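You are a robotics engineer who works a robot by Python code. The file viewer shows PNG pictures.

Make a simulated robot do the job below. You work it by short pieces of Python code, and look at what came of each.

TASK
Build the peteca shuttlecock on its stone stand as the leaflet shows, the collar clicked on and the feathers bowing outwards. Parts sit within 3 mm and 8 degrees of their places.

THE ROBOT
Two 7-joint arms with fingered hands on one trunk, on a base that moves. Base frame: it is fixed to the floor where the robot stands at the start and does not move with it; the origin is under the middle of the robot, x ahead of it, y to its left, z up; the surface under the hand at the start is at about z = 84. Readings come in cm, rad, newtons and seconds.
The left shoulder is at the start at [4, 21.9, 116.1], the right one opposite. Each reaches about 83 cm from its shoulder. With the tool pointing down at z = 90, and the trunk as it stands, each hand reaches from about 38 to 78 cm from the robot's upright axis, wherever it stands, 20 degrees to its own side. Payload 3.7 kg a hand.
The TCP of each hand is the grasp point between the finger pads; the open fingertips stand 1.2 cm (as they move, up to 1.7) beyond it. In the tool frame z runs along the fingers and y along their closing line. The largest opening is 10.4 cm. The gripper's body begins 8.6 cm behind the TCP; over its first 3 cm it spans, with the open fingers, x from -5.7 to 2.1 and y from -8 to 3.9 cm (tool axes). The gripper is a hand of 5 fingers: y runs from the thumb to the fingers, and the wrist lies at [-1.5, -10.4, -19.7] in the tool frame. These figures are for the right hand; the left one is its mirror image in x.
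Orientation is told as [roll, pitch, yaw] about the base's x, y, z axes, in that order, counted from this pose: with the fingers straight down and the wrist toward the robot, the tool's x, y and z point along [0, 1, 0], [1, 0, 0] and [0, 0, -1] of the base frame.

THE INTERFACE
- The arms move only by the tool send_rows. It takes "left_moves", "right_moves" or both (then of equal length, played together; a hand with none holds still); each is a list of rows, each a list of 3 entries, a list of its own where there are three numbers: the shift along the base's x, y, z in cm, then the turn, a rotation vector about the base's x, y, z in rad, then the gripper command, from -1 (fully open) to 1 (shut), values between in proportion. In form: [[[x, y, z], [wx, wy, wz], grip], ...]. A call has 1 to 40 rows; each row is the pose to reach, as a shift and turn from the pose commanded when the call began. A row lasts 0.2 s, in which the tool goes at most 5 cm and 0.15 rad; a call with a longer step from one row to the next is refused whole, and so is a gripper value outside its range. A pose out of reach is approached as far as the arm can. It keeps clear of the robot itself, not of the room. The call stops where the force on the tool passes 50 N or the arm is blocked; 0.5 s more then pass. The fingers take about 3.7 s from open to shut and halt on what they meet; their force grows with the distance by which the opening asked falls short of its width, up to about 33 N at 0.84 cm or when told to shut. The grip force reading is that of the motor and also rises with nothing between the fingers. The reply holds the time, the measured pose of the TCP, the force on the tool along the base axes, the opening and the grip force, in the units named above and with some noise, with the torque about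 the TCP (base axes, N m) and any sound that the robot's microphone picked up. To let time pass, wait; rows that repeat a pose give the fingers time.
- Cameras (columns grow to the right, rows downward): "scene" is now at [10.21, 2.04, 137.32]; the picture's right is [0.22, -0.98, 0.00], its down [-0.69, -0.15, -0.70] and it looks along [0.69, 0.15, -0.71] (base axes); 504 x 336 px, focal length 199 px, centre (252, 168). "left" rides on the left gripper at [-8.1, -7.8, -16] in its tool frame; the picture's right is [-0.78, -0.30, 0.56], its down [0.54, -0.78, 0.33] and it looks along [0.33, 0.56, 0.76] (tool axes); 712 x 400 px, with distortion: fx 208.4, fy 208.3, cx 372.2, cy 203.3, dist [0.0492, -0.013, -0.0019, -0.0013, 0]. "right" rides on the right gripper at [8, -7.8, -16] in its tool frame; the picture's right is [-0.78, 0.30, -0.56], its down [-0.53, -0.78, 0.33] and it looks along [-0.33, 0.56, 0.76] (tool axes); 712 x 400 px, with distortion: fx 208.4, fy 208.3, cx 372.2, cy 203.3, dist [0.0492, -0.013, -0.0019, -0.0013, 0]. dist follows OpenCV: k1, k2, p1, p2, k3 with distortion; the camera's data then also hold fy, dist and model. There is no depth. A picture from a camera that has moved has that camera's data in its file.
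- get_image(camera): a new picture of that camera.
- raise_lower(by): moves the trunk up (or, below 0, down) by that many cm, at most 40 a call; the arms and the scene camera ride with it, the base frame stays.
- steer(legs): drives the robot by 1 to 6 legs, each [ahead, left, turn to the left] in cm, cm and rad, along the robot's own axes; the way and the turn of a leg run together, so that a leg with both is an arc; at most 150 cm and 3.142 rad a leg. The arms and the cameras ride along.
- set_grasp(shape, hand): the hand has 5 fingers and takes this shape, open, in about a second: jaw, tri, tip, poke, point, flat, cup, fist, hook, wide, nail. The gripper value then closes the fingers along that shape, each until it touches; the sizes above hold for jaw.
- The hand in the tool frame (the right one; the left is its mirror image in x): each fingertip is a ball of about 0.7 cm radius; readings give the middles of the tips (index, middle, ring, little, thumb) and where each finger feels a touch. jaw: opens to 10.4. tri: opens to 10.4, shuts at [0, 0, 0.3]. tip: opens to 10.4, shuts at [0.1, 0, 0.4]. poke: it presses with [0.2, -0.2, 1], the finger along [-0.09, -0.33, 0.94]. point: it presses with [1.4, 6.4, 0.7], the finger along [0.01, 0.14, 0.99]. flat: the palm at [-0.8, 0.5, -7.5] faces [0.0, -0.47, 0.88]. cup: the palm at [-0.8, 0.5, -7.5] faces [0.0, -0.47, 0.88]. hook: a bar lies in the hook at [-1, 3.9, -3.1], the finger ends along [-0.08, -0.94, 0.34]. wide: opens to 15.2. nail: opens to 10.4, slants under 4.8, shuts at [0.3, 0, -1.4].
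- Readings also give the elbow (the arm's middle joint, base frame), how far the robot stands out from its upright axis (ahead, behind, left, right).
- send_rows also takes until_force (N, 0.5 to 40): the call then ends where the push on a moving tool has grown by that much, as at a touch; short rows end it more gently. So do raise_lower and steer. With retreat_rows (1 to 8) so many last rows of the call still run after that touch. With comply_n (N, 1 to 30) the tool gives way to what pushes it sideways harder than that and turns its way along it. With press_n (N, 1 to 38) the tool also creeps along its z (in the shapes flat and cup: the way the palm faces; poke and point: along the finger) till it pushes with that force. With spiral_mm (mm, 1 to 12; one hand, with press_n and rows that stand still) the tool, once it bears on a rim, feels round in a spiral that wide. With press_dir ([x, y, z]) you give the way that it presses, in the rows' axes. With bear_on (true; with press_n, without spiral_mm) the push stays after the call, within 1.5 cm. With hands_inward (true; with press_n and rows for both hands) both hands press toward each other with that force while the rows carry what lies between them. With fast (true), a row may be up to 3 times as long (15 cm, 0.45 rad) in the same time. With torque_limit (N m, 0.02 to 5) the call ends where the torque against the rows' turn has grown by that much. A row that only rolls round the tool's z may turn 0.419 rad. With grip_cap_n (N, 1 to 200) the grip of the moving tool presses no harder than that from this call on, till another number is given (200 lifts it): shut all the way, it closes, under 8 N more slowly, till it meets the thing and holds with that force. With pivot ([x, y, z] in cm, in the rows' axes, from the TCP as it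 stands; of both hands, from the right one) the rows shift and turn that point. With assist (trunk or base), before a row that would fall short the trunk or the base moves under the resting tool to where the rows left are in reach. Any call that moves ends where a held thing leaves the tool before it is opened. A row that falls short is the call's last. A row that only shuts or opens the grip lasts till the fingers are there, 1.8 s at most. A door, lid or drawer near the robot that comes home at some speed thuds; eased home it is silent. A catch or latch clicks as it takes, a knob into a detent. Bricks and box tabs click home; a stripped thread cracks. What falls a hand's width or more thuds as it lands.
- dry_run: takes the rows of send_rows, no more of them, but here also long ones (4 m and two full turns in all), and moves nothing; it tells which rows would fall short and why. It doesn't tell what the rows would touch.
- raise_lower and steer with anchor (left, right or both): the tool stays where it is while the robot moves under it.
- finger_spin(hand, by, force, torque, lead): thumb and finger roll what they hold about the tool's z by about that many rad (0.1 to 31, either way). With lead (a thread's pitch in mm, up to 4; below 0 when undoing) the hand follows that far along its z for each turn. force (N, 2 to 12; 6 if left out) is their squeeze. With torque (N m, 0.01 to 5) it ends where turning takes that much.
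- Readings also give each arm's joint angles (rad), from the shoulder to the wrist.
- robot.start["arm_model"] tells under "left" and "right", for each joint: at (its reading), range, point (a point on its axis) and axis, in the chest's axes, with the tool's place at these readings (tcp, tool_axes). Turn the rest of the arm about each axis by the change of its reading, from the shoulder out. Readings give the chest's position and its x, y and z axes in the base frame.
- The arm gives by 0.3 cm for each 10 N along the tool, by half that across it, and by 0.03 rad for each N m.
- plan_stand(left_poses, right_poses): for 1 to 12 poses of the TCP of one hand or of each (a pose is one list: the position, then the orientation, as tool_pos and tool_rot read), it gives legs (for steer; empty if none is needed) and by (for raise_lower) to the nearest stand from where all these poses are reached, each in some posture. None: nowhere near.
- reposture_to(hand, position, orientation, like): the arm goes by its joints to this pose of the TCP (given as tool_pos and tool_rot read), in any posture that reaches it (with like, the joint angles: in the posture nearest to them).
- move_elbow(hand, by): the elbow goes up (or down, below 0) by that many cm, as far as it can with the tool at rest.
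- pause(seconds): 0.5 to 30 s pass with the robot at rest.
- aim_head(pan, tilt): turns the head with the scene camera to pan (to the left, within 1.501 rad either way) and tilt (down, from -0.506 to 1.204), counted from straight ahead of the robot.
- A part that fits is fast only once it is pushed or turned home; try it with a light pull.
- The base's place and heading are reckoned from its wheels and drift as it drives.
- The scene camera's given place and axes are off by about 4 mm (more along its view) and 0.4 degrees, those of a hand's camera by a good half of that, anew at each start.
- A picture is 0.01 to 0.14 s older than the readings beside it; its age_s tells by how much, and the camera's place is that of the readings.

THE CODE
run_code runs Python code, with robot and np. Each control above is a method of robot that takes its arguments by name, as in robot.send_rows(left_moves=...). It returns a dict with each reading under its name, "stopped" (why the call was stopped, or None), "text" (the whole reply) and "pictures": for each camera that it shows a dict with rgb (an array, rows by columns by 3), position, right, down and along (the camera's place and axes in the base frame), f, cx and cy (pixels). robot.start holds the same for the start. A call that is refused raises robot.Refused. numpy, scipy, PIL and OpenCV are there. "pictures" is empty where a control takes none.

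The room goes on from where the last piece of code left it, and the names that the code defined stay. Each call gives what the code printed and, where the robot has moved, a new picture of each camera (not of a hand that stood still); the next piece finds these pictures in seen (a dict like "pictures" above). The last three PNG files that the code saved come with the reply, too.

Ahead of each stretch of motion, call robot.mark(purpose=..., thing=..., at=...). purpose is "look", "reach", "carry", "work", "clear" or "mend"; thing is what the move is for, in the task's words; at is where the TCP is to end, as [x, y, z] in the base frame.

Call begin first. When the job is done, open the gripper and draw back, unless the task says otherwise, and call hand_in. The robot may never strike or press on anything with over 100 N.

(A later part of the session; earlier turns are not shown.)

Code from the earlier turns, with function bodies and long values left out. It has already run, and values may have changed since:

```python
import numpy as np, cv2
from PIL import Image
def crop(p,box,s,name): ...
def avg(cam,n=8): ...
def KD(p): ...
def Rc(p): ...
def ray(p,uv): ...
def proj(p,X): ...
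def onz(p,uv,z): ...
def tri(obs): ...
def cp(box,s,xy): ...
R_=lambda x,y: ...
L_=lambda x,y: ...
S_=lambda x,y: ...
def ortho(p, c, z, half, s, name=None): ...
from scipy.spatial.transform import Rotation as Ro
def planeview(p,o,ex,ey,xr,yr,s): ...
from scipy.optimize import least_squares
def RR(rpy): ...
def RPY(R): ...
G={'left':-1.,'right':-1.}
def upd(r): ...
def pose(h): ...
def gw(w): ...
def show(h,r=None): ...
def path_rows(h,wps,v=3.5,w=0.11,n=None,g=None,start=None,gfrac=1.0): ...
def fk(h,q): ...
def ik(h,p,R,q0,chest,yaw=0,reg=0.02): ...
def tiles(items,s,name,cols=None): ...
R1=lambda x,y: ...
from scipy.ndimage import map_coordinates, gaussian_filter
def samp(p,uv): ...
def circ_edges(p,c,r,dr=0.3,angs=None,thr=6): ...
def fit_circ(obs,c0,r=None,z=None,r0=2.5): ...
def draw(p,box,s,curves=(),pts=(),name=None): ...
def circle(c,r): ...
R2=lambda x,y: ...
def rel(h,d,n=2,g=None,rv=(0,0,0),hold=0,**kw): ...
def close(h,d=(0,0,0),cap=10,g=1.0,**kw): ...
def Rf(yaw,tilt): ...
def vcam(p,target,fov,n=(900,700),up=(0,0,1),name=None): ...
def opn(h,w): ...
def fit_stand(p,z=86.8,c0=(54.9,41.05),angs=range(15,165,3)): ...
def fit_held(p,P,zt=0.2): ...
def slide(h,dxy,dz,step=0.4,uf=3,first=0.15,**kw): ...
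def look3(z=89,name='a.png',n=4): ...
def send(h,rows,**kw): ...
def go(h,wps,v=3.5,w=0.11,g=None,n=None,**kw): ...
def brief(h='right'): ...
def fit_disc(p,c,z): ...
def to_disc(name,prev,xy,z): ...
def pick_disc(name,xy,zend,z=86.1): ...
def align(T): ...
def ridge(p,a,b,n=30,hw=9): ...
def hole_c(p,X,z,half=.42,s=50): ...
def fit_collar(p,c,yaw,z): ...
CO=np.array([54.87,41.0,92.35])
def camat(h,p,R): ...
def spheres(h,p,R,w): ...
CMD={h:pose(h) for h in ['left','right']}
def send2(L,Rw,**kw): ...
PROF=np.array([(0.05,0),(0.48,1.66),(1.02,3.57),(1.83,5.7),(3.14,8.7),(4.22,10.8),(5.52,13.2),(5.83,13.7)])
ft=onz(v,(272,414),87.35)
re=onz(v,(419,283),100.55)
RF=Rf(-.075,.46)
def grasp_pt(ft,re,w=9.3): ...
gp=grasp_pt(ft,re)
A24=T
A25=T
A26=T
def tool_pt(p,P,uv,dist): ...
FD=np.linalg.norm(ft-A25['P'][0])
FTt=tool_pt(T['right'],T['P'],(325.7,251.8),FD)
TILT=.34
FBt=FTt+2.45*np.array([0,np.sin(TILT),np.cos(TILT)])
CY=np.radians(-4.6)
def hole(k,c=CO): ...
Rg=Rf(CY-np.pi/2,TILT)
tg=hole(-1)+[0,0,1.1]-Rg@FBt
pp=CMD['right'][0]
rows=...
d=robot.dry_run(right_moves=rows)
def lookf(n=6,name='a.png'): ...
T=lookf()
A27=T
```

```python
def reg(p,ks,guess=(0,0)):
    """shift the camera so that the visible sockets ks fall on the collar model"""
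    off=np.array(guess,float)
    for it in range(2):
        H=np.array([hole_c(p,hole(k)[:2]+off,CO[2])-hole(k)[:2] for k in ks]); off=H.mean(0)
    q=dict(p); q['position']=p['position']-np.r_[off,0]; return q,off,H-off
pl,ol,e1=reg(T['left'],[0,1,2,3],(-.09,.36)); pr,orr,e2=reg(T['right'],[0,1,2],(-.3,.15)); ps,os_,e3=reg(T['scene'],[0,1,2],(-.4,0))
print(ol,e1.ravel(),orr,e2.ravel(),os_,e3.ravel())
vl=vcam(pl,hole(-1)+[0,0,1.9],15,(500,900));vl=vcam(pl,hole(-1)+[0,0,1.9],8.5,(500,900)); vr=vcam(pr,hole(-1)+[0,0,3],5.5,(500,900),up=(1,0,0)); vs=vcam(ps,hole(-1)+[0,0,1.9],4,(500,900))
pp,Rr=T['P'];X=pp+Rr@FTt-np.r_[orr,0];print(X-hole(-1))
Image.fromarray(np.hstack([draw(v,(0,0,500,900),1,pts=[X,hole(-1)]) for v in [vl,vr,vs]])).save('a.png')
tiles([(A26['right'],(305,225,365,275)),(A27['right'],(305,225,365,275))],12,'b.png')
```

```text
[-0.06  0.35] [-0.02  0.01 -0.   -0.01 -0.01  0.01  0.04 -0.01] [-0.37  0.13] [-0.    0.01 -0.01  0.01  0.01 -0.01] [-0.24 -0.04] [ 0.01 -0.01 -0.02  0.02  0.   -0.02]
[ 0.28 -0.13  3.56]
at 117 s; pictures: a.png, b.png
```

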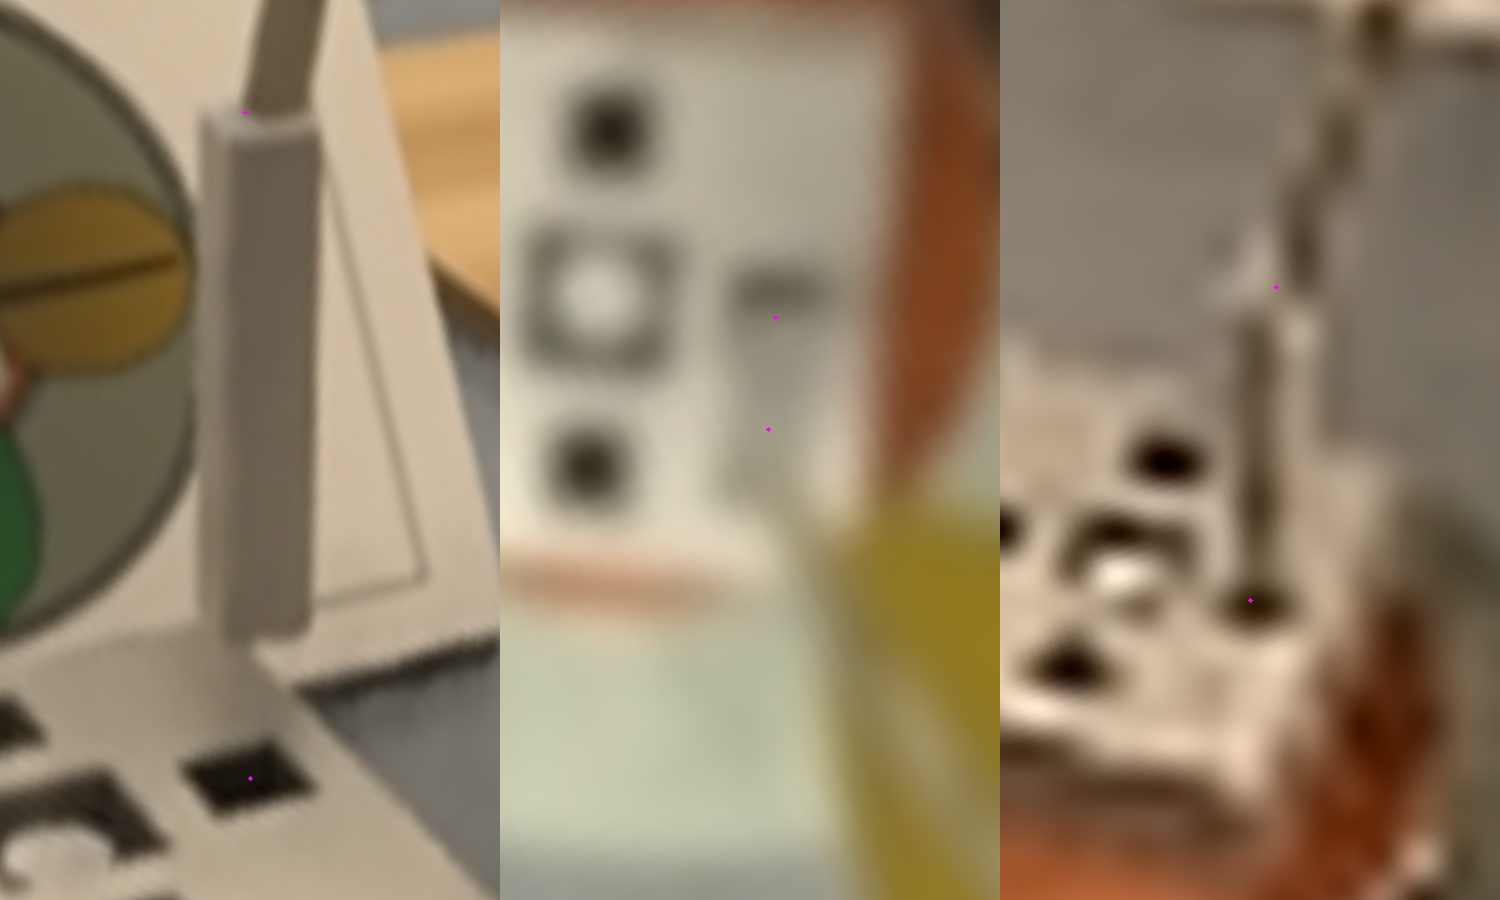

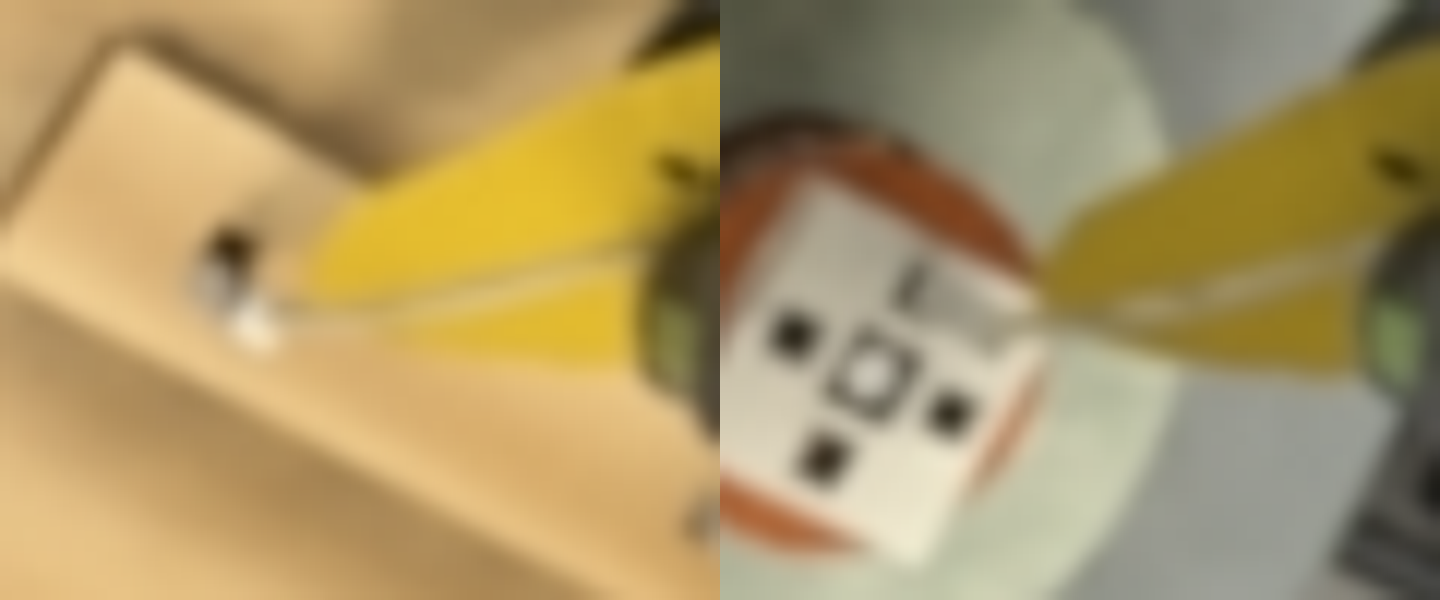

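```python
FW=0.22
def foot_frame(Bt,Tp,k,dyaw=0):
    w=Tp-Bt;L=np.linalg.norm(w);w=w/L;a=CY+k*np.pi/2+dyaw;u=np.array([np.cos(a),np.sin(a),0]);u=u-w*(u@w);u/=np.linalg.norm(u);return np.array([u,np.cross(w,u),w]),L
def foot_edges(Bt,Tp,k,dyaw=0):
    M,L=foot_frame(Bt,Tp,k,dyaw);sq=np.array([[1,1,0],[1,-1,0],[-1,-1,0],[-1,1,0],[1,1,0]])*FW@M
    return [Bt+sq,Tp+sq]+[[Bt+s,Tp+s] for s in sq[:4]]
def hole_sq(k,h=.28): 
    M=Ro.from_euler('z',CY).as_matrix(); return hole(k)+np.array([[1,1,0],[1,-1,0],[-1,-1,0],[-1,1,0],[1,1,0]])*h@M.T
class Patch:
    def __init__(s,p,k,ss=6):
        s.p=p;s.k=k;s.ss=ss;c=np.round(proj(p,hole(k)+[0,0,1])).astype(int);s.h=h=16;s.o=c-h
        s.I=p['rgb'][c[1]-h:c[1]+h,c[0]-h:c[0]+h].astype(float).mean(2)
        U,V=np.meshgrid(np.arange(2*h)+s.o[0],np.arange(2*h)+s.o[1]);X=onz(p,np.c_[U.ravel(),V.ravel()],CO[2])
        s.Y=((X-CO)@Ro.from_euler('z',CY).as_matrix()).reshape(2*h,2*h,3);s.X=X.reshape(2*h,2*h,3);s.UV=np.stack([U,V],-1)
    def poly(s,X):
        n=2*s.h*s.ss;g=(np.arange(n)+.5)/s.ss-.5;uv=proj(s.p,np.array(X))-s.o;c=uv.mean(0);m=np.full((n,n),1e3)
        for i in range(len(uv)):
            a,b=uv[i-1],uv[i];nn=np.array([a[1]-b[1],b[0]-a[0]]);nn/=np.linalg.norm(nn)+1e-9
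            if nn@(c-a)<0: nn=-nn
            m=np.minimum(m,nn[0]*(g[None,:]-a[0])+nn[1]*(g[:,None]-a[1]))
        return np.clip(m*s.ss+.5,0,1)
    def dn(s,im,sg): return gaussian_filter(im,sg*s.ss).reshape(2*s.h,s.ss,2*s.h,s.ss).mean((1,3))
    def render(s,Bt,Tp,d,sg,mask):
        d=np.r_[d,0];M,L=foot_frame(Bt,Tp,s.k);sq=np.array([[1,1,0],[1,-1,0],[-1,-1,0],[-1,1,0]])*FW@M;faces=[s.poly(Tp+sq+d)]
        for i in range(4):
            if (sq[i]+sq[i-1])@(s.p['position']-Bt)>0.05: faces.append(s.poly(np.array([Bt+sq[i],Bt+sq[i-1],Tp+sq[i-1],Tp+sq[i]])+d))
        free=1-np.clip(sum(faces),0,1)
        holes=sum(s.poly(hole_sq(j)[:4]+d) for j in range(4))
        cen=s.poly(hole_sq(0,.44)[:4]-hole(0)+CO+d);pin=s.poly(circle(CO-[0,0,.15]+d,.3)[:-1:6])*cen
        Bs=[s.dn(b,sg) for b in faces+[holes*free,(cen-pin)*free,pin*free]];top=1-sum(Bs);x,y=s.Y[...,0],s.Y[...,1]
        Bs+=[top,top*x,top*y];A=np.stack(Bs,-1);co=np.linalg.lstsq(A[mask],s.I[mask],rcond=None)[0];return A@co,co
def fit_foot(pr,vl,ub,ut,k,others=(),name='b.png'):
    H=hole(k);o=vl['position'];hd=(H-o)*[1,1,0];D=np.linalg.norm(hd);hd/=D;rb,rt=ray(vl,ub),ray(vl,ut)
    pt=lambda r,d:o+r*(D+d)/(r@hd)
    P=Patch(pr,k);mask=(np.abs(P.Y[...,:2]).max(-1)<1.5)
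    def seg(a,b,r):
        a,b=proj(pr,a),proj(pr,b);t=np.clip((P.UV-a)@(b-a)/((b-a)@(b-a)),0,1);return np.linalg.norm(P.UV-a-t[...,None]*(b-a),axis=-1)>r
    u=(H-CO)/1.08;mask&=seg(pt(rt,0)+[0,0,1.3]+.33*u,pt(rt,0)+[0,0,4]+1.0*u,3)
    for j in others:
        u=(hole(j)-CO)/1.08;mask&=seg(hole(j),hole(j)+[0,0,1.2],3.6)&seg(hole(j)+[0,0,1],hole(j)+[0,0,4]+.9*u,3)
    rgb=pr['rgb'][P.o[1]:P.o[1]+32,P.o[0]:P.o[0]+32].astype(float);sat=rgb[...,1]-rgb[...,2];mask&=sat<np.median(sat[mask])+12
    f=lambda x:(P.render(pt(rb,x[0]),pt(rt,x[1]),x[2:4],x[4],mask)[0]-P.I)[mask]
    best=None
    for x0 in [(0,0),(.2,.2),(-.2,-.2)]:
        s=least_squares(lambda x:np.r_[f(x-1),(x[2:4]-1)*100,(x[0]-x[1])*20],np.array([*x0,0,0,.7])+1,diff_step=.01,max_nfev=15,loss='soft_l1',f_scale=4)
        if best is None or s.cost<best.cost: best=s
    x=best.x-1;Bt,Tp=pt(rb,x[0]),pt(rt,x[1]);im,co=P.render(Bt,Tp,x[2:4],x[4],mask)
    print('x',x,'rms',np.std(best.fun).round(1),'bottom',Bt-H,'top',Tp-H,'L',np.linalg.norm(Tp-Bt).round(2),co.round())
    out=np.hstack([P.I,np.where(mask,im,0),np.where(mask,128+3*(im-P.I),0)]);Image.fromarray(np.clip(out,0,255).astype(np.uint8)).resize((1152,384),Image.NEAREST).save(name)
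    return Bt,Tp
Bt,Tp=fit_foot(pr,vl,(254,625),(262,122),-1)
Image.fromarray(np.hstack([draw(v,(0,0,500,900),1,curves=foot_edges(Bt,Tp,-1)+[hole_sq(-1)]) for v in [vl,vr,vs]])).save('a.png')
```

```text
x [ 0.06  0.09 -0.    0.01  0.85] rms 6.0 bottom [ 0.04 -0.05  0.88] top [ 0.05 -0.1   3.59] L 2.71 [ 146.  147. -251.   55.   53.  216.  195.  -14.   17.]
at 117 s; pictures: b.png, a.png
```

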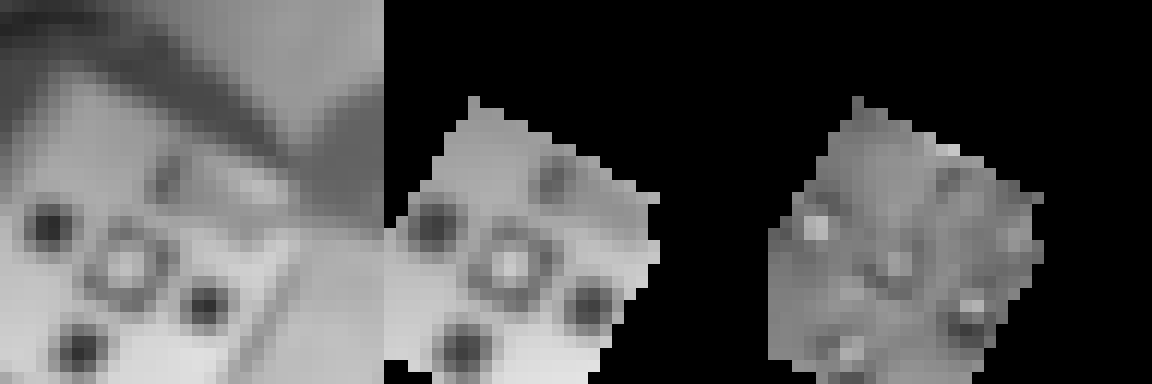

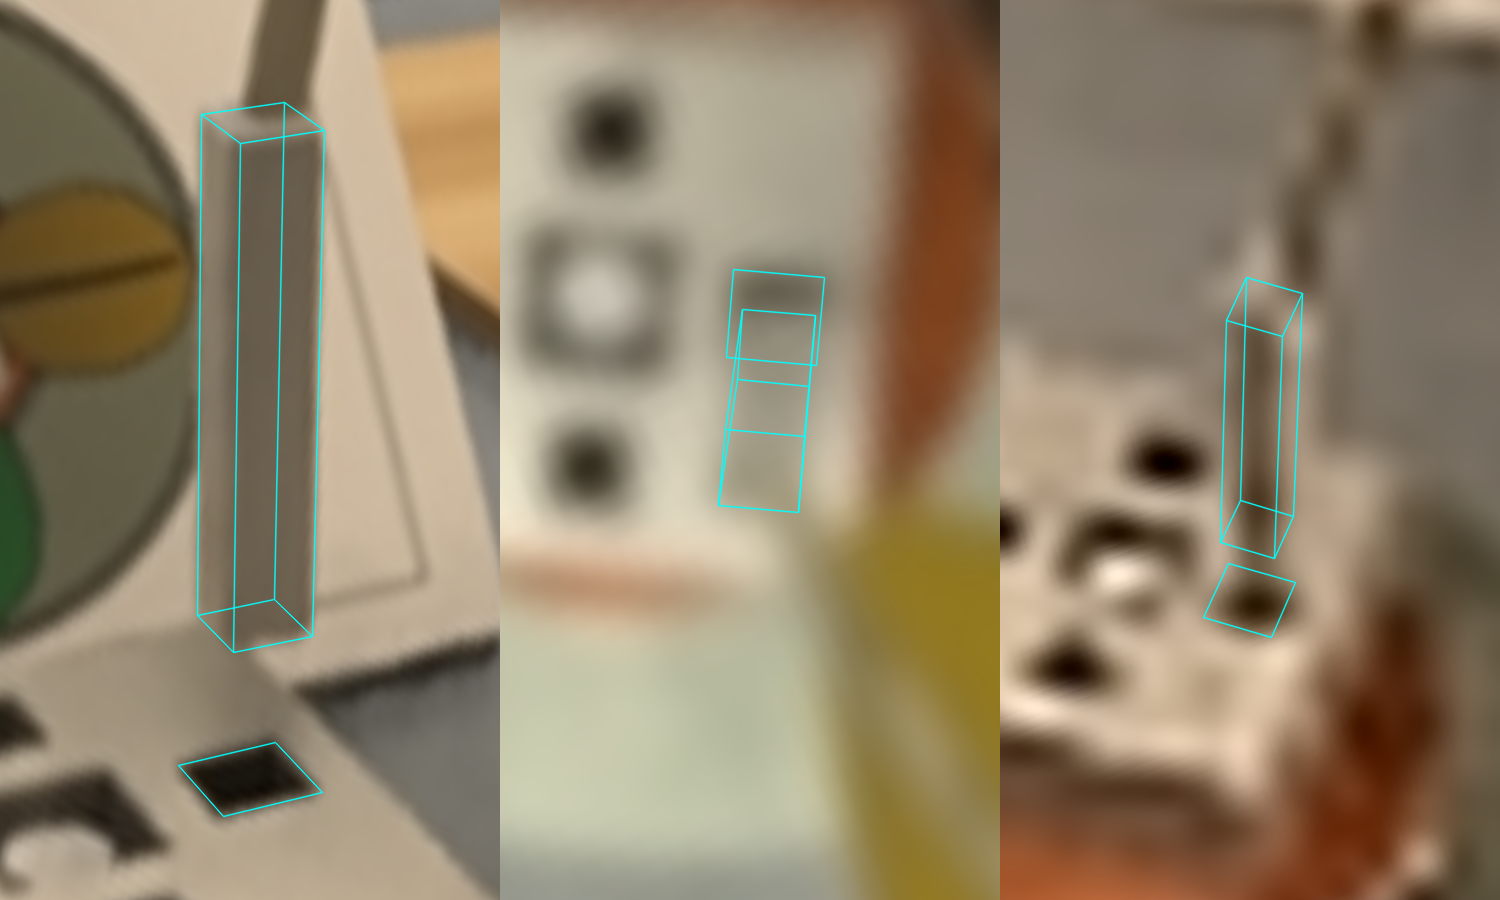

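```python
def fmove(d,rv=(0,0,0),n=2,**kw):
    """shift the feather's foot by d and turn about it by rv"""
    p0,Ra=CMD['right'];arm=Ra@FBt;rows=[]
    for i in range(1,n+1):
        r_=np.array(rv,float)*i/n; s=np.array(d,float)*i/n+arm-Ro.from_rotvec(r_).apply(arm)
        rows.append([list(map(float,s)),list(map(float,r_)),G['right']])
    return send('right',rows,**kw)
OFF={'left':ol,'scene':os_,'right':orr}
def look_foot(k,free,n=6,zc=1.4):
    T={c:avg(c,n) for c in ['right','left','scene']};T['P']=pose('right');T['PL']=pose('left')
    for c in ['left','right','scene']:
        T['p'+c[0]],OFF[c],e=reg(T[c],free[c] if isinstance(free,dict) else free,OFF[c]); print(c,OFF[c],np.abs(e).max().round(2),end='; ')
    T['vl']=vcam(T['pl'],hole(k)+[0,0,zc],8.5,(500,900));T['vr']=vcam(T['pr'],hole(k)+[0,0,1],5.5,(500,900),up=Ro.from_euler('z',CY+(k+1)*np.pi/2).apply([1,0,0]));T['vs']=vcam(T['ps'],hole(k)+[0,0,zc],4,(500,900))
    Image.fromarray(np.hstack([draw(T[v],(0,0,500,900),1,pts=list(hole_sq(k))+[hole(k)]) for v in ['vl','vr','vs']])).save('a.png');print();return T
fmove((-.04,.05,-.68),(0,0,.05)); brief(); T=look_foot(-1,[0,1,2])
```

```text
None 117.9 [54.23, 37.39, 105.22] [-0.003, 0.338, -1.608] F [0.0, -0.2, 1.0] w 0.02 ['right_touch: [[0.92, 0.25, 0.36], [-0.93, 0.05, 0.37], -, -, [-0.08, -0.12, 0.33]]']
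left [0.24 0.18] 0.01; right [-0.35  0.17] 0.01; scene [-0.24 -0.04] 0.03;
at 118 s; pictures: scene, right, a.png
```

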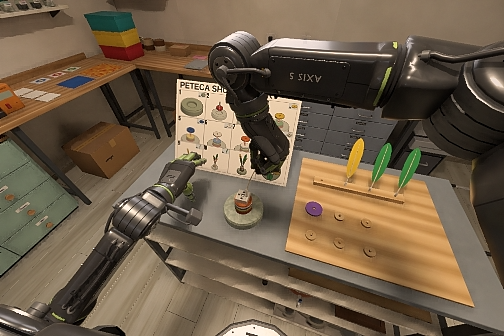

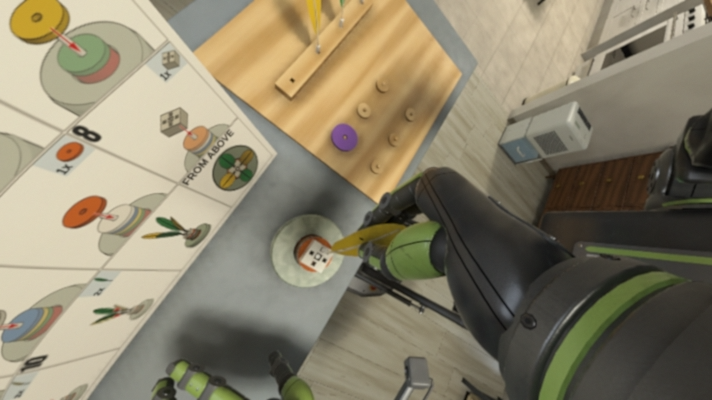

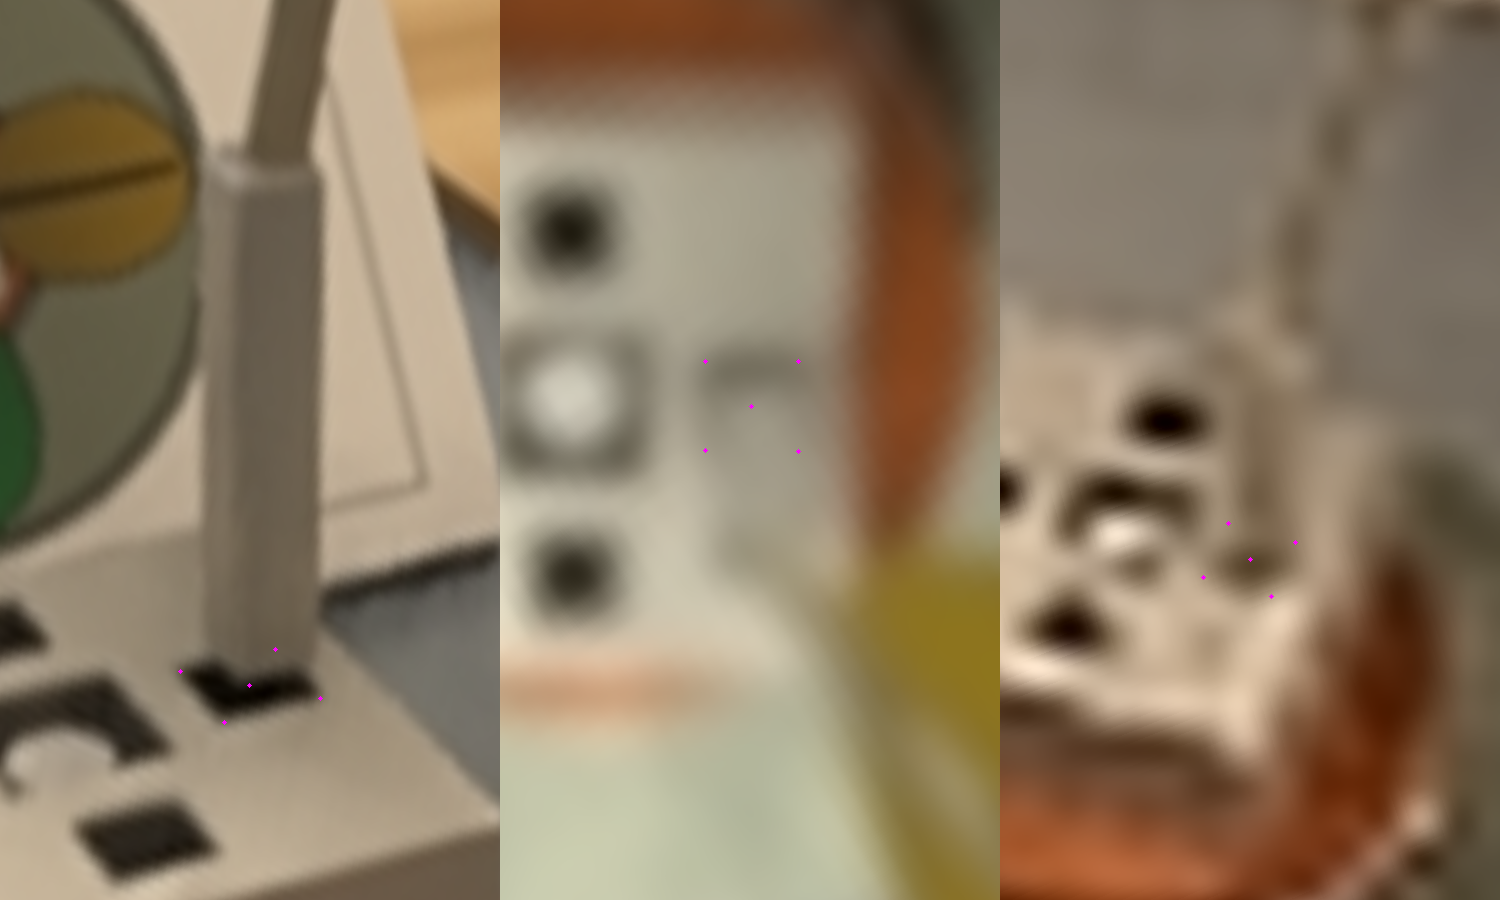

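```python
Bt,Tp=fit_foot(T['pr'],T['vl'],(259,657),(263,170),-1)
```

```text
x [-0.05  0.03  0.    0.    0.84] rms 6.6 bottom [-0.07 -0.02  0.2 ] top [-0.   -0.07  2.92] L 2.73 [141. 151. 243.  52.  56. 223. 188. -12.  23.]
at 118 s; pictures: b.png
```

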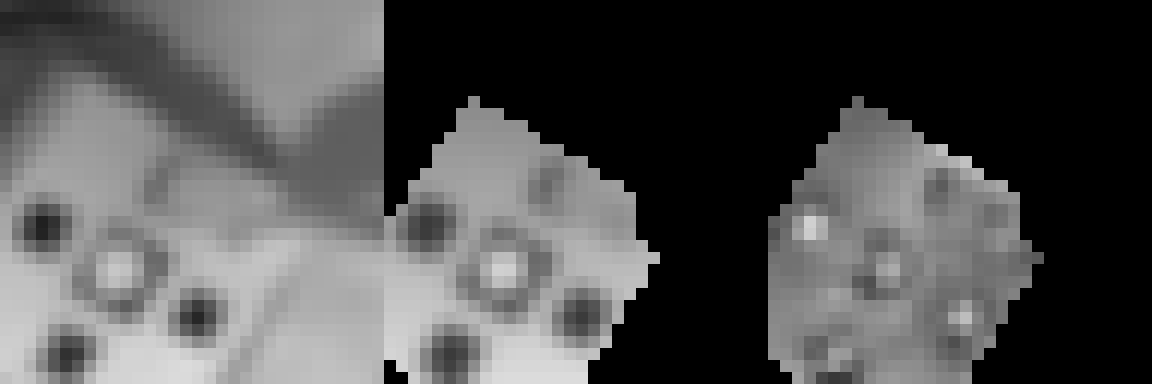

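```python
def enter(dxy,dz=.6):
    rows=[[[float(dxy[0]),float(dxy[1]),-z],[0,0,0],G['right']] for z in [.08,.2,(.2+dz)/2,dz]]
    return send('right',rows,until_force=2.5)
enter((.04,.03)); brief(); T=look_foot(-1,[0,1,2])
```

```text
None 119.1 [54.35, 37.37, 104.65] [-0.003, 0.338, -1.608] F [-0.6, -0.8, -0.6] w 0.02 ['right_touch: [[0.9, 0.23, 0.37], [-0.87, 0.1, 0.38], -, -, [-0.12, -0.13, 0.28]]']
left [0.24 0.18] 0.01; right [-0.42  0.1 ] 0.01; scene [-0.22 -0.08] 0.07;
at 119 s; pictures: scene, right, a.png
```

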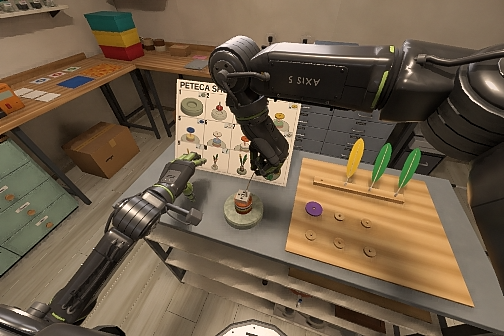

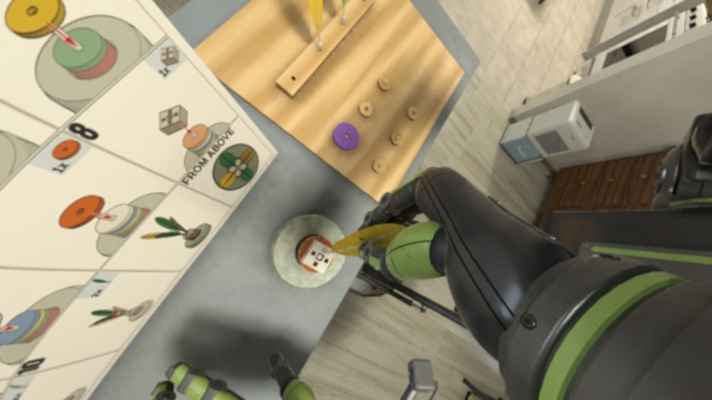

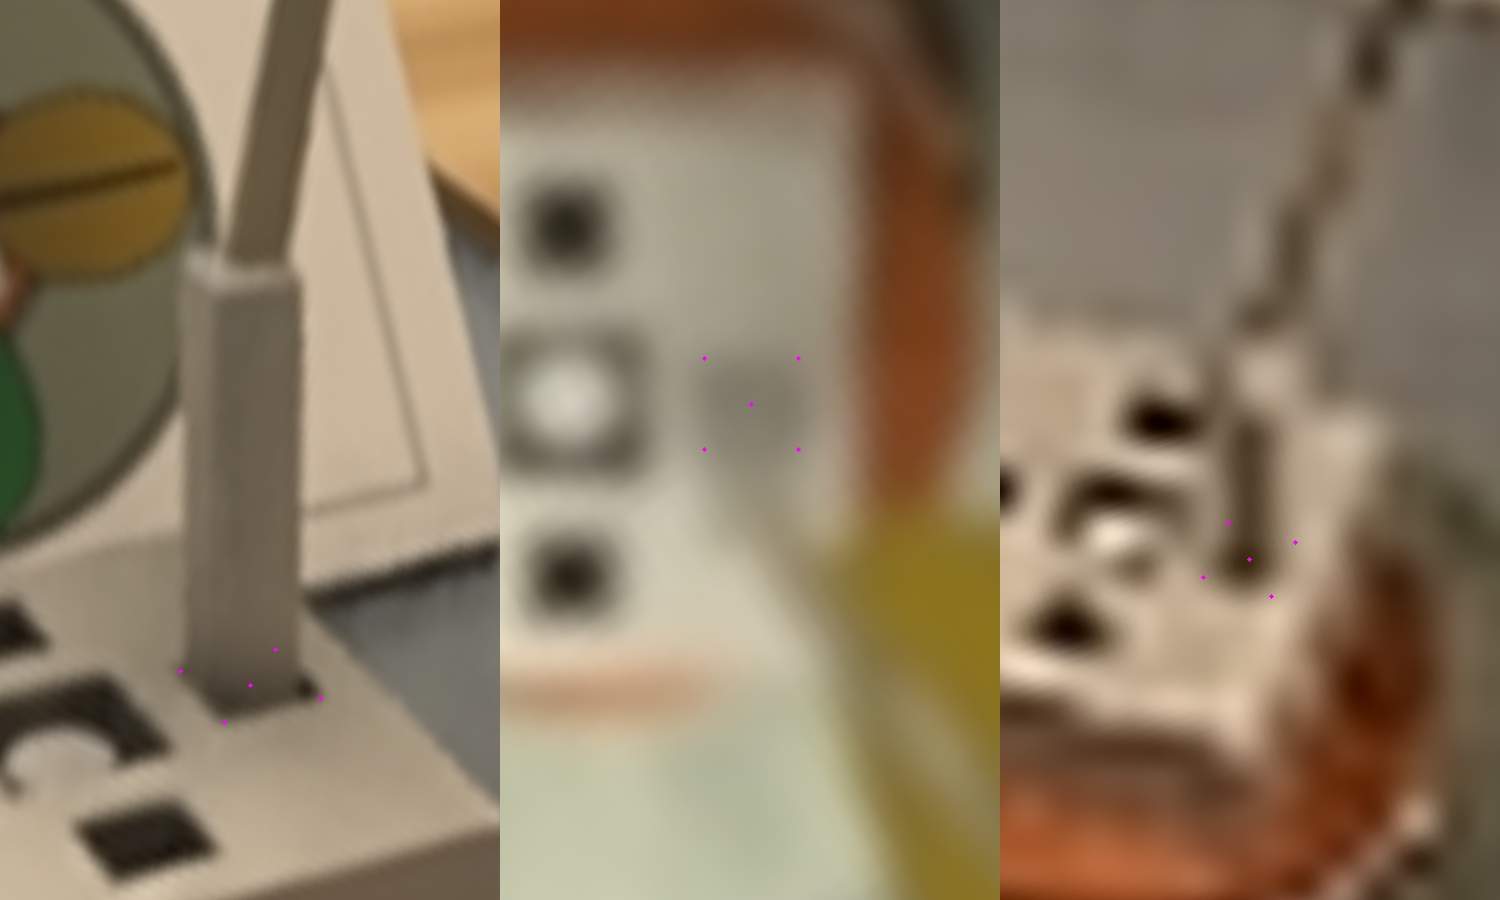

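```python
rel('right',(-.01,-.02,-1.5),n=6,until_force=3); show('right'); T=look_foot(-1,[0,1,2])
def top_h(T,k,uv):
    H=hole(k);o=T['vl']['position'];hd=(H-o)*[1,1,0];D=np.linalg.norm(hd);r=ray(T['vl'],uv);return o+r*D/(r@hd/D)-H
print([(v,top_h(T,-1,(250,v))[2].round(2)) for v in [270,400,450,500]])
```

```text
stopped stopped in row 6 (right hand): the force on the tool changed by as much as was asked; the commanded pose now lies on the row's line, as far along as the tool got | t 121.1
   right tool_pos [54.33, 37.25, 103.24]
   right tool_rot [-0.003, 0.338, -1.608]
   right ft_force [0.6, -0.2, 1.3]
   right torque [-0.04, -0.04, 0.03]
   right width 0.02
   right grasp_force 6.0
   right fingertips [[0.83, 0.72, 0.41], [-0.91, 0.61, 0.35], [-2.43, -0.54, -6.5], [-3.73, -0.63, -7.06], [0.0, -0.74, 0.26]]
   right joint angles [1.937, -0.094, -1.714, 1.321, -1.22, 1.799, -0.164]
  >> right_touch: [[0.96, 0.17, 0.43], [-0.93, 0.02, 0.36], -, -, [-0.13, -0.12, 0.31]]
left [0.23 0.18] 0.01; right [-0.26  0.27] 0.01; scene [-0.23 -0.05] 0.03; 
[(270, np.float64(2.4)), (400, np.float64(1.68)), (450, np.float64(1.4)), (500, np.float64(1.11))]
at 121 s; pictures: scene, right, a.png
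```

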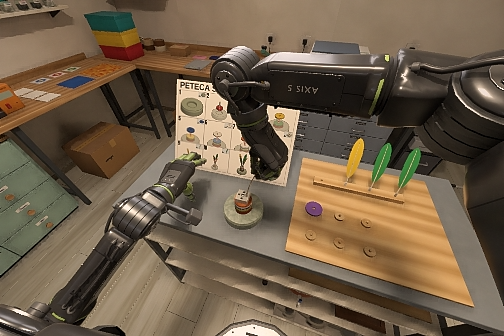

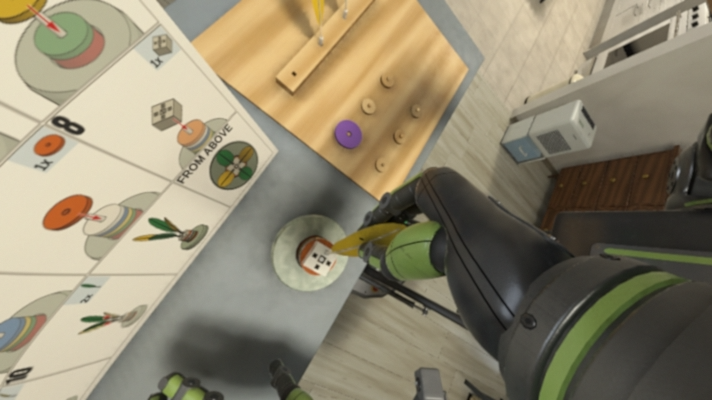

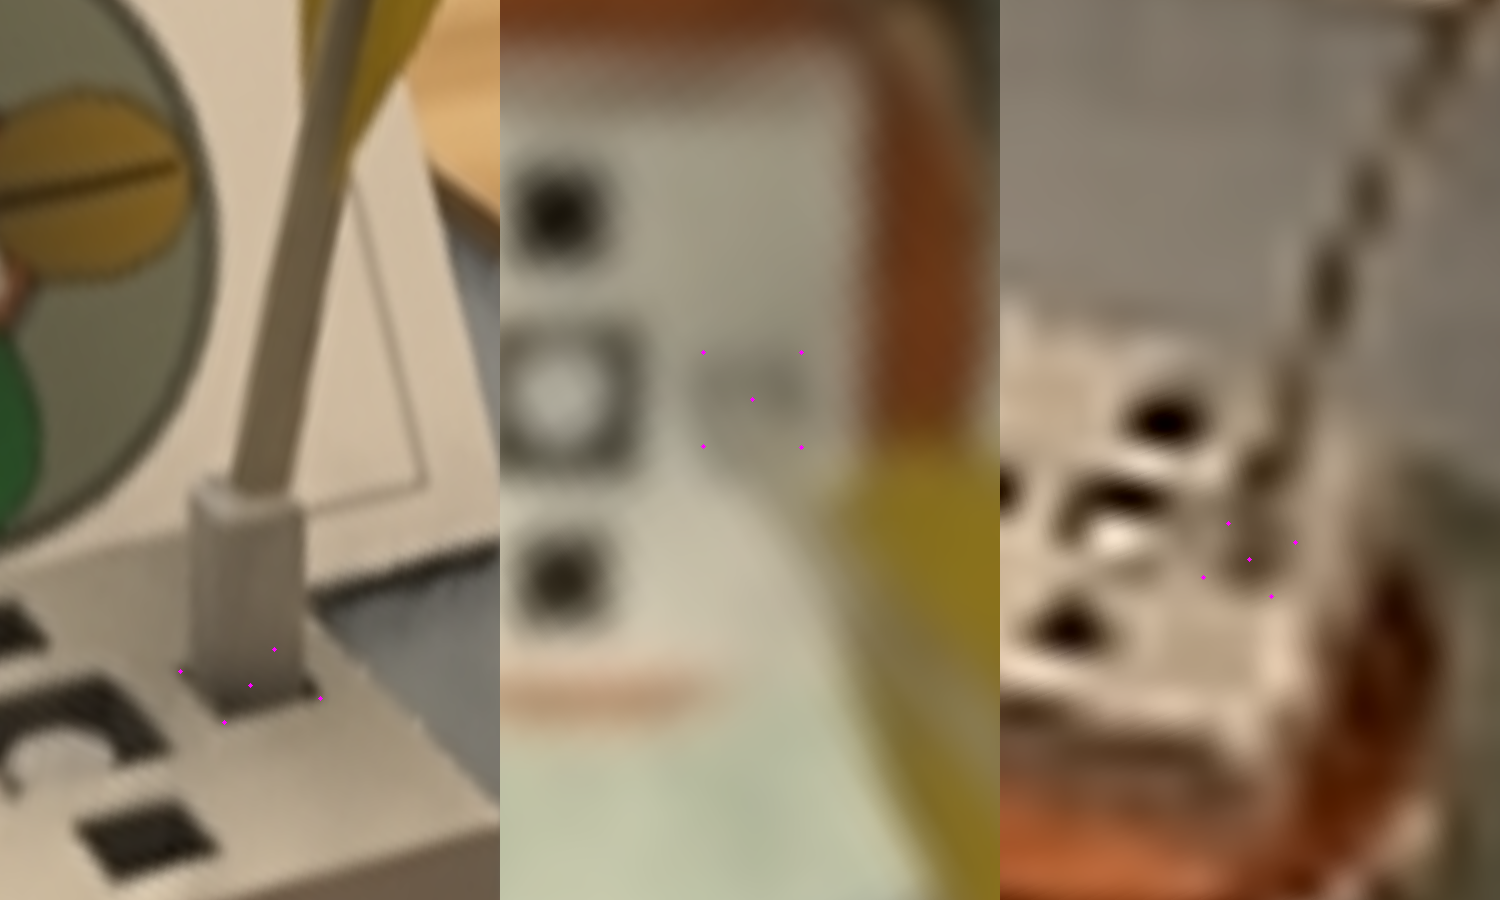

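```python
def release(k,name):
    u=(hole(k)-CO)/1.08; p0,Ra=CMD['right']; e=p0+3.6*u+[0,0,6.8]
    robot.mark(purpose='clear',thing=name,at=list(map(float,e)))
    opn('right',3.4); brief()
    rows=path_rows('right',[(e,Ra)],v=2,start=CMD['right']); d=robot.dry_run(right_moves=rows)
    if not d['text'].startswith('every row'): print(d['text']); return False
    send('right',rows); brief(); return True
release(-1,'first yellow feather')
T=look_foot(-1,[0,1,2]);A28=T
crop(T['scene'],(200,110,310,240),6,'b.png')
```

```text
None 122.6 [54.34, 37.26, 103.2] [-0.003, 0.338, -1.608] F [-0.5, 0.9, 0.8] w 3.44 []
None 124.3 [54.0, 33.78, 110.03] [-0.003, 0.338, -1.608] F [0.5, 0.4, 0.1] w 3.44 []
left [0.23 0.19] 0.01; right [-0.36  0.16] 0.01; scene [-0.26 -0.03] 0.02;
at 124 s; pictures: scene, right, a.png, b.png
```

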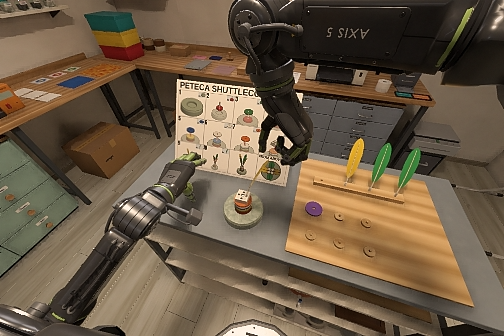

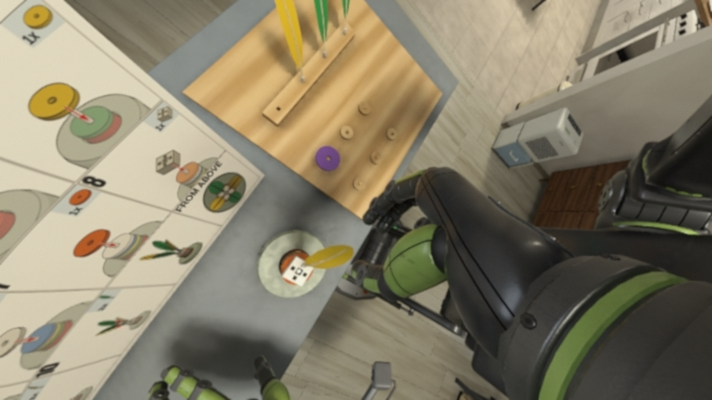

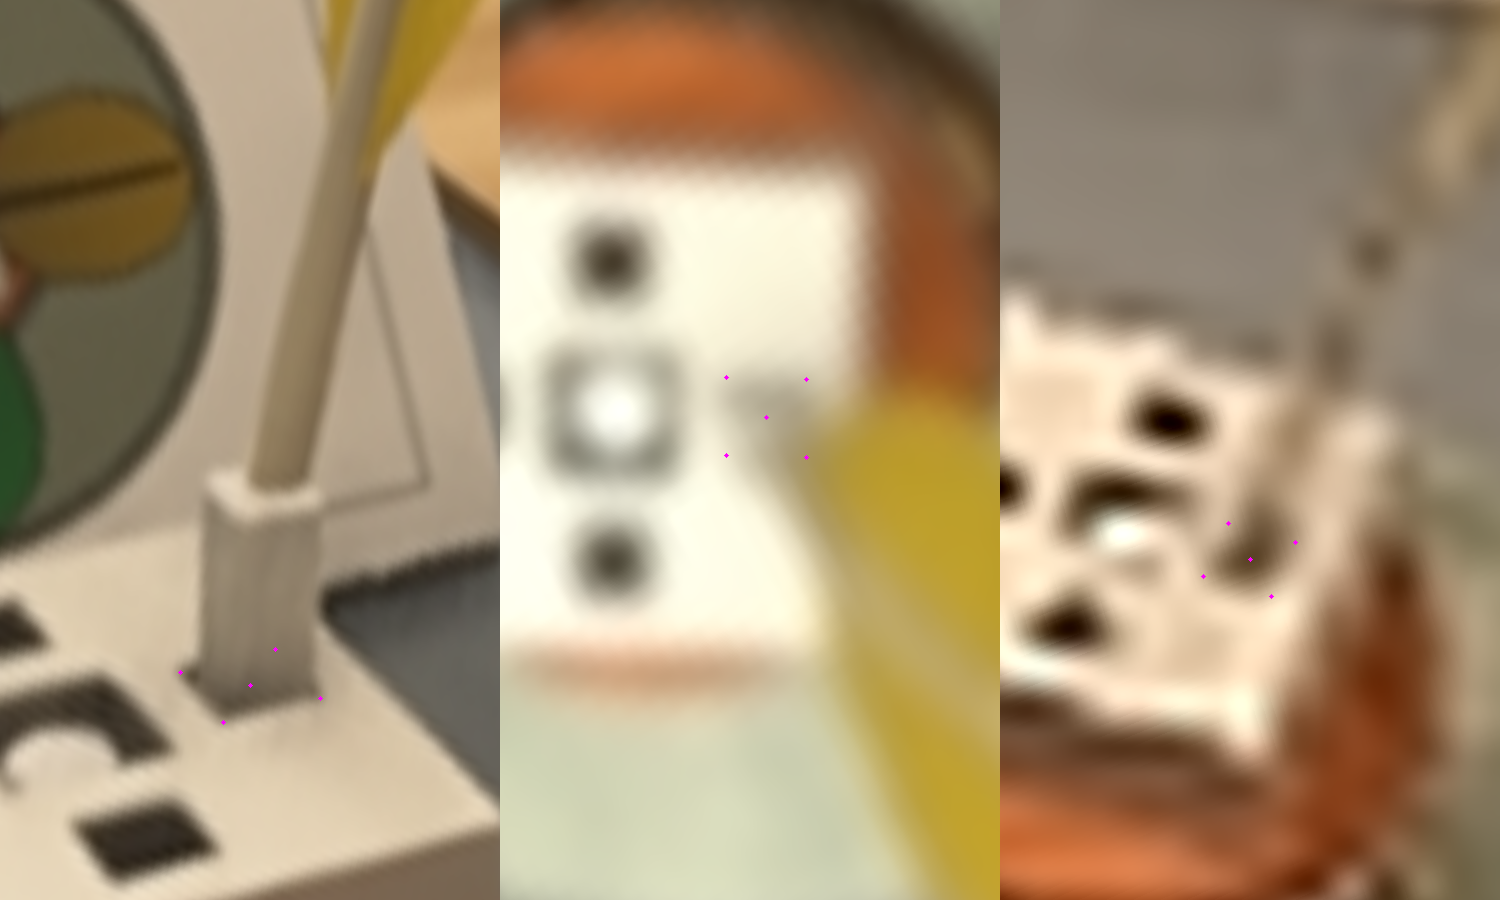

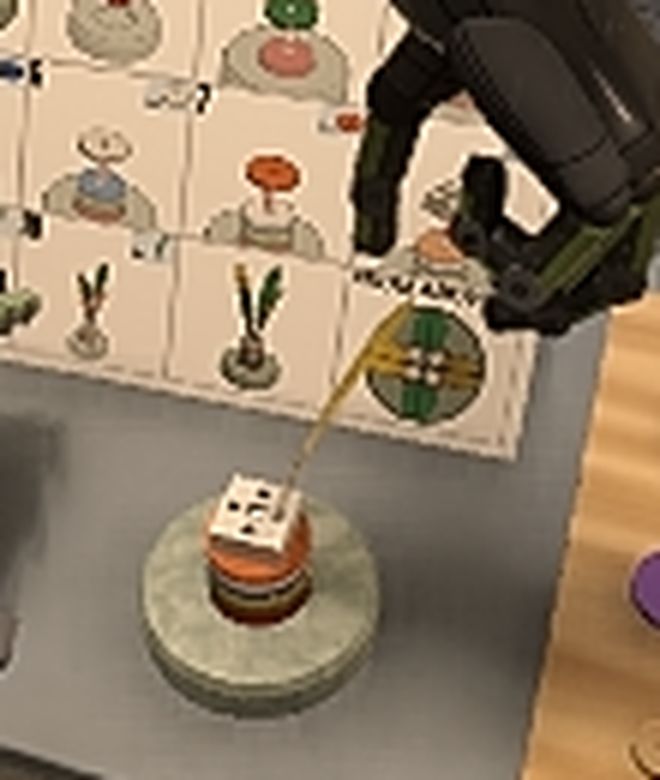

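```python
def to_feather(i,name,via,w=.13):
    sh=np.array([-.57,-7.58,0])*(i-1)
    robot.mark(purpose='reach',thing=name,at=list(map(float,np.array([75.14,17.69,96.96])+sh)))
    rows=path_rows('right',via+[(np.array([75.3,23.5,100.6])+sh,RF),(np.array([76.7,20.5,99.8])+sh,RF),(np.array([76.6,17.62,99.6])+sh,RF)],v=3,w=w,start=CMD['right'],g=gw(3.4))
    d=robot.dry_run(right_moves=rows);print(len(rows),d['text'][:600])
    if not d['text'].startswith('every row'): return
    send('right',rows); show('right')
    T={c:avg(c,6) for c in ['right']};T['P']=pose('right');T['ft']=np.array([71.61,17.93,87.35])+sh;T['re']=np.array([77.02,17.55,100.55])+sh
    T['v']=vcam(T['right'],np.array([74.8,17.7,95])+sh,22,(1000,800),up=(1,0,0));draw(T['v'],(0,0,1000,800),1,pts=[T['ft'],T['re']],name='a.png');print(proj(T['v'],[T['ft'],T['re']]));return T
T=to_feather(2,'second yellow feather',[((59,28.5,109),Rf(-1.25,.37))])
```

```text
16 every row is in reach
right fingertips at the last pose, as now bent (base frame): [[78.1, 10.8, 98.2], [78.0, 9.0, 98.2], [77.7, 7.4, 104.9], [77.8, 6.2, 105.5], [73.7, 10.2, 100.4]]
stopped None | t 128.1
   right tool_pos [76.16, 10.08, 99.61]
   right tool_rot [0.005, 0.464, -0.071]
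   right ft_force [0.0, -0.3, -0.4]
   right torque [0.02, 0.01, 0.0]
   right width 3.44
   right grasp_force 0.1
   right fingertips [[0.87, 2.38, 0.36], [-0.83, 2.34, 0.36], [-2.54, -0.72, -5.58], [-3.63, -0.76, -6.15], [0.0, -2.5, 0.27]]
   right joint angles [1.717, 0.262, -1.719, 0.592, -1.466, 1.456, -2.742]
[[274.54 592.96]
 [773.93 174.69]]
at 128 s; pictures: scene, right, a.png
```

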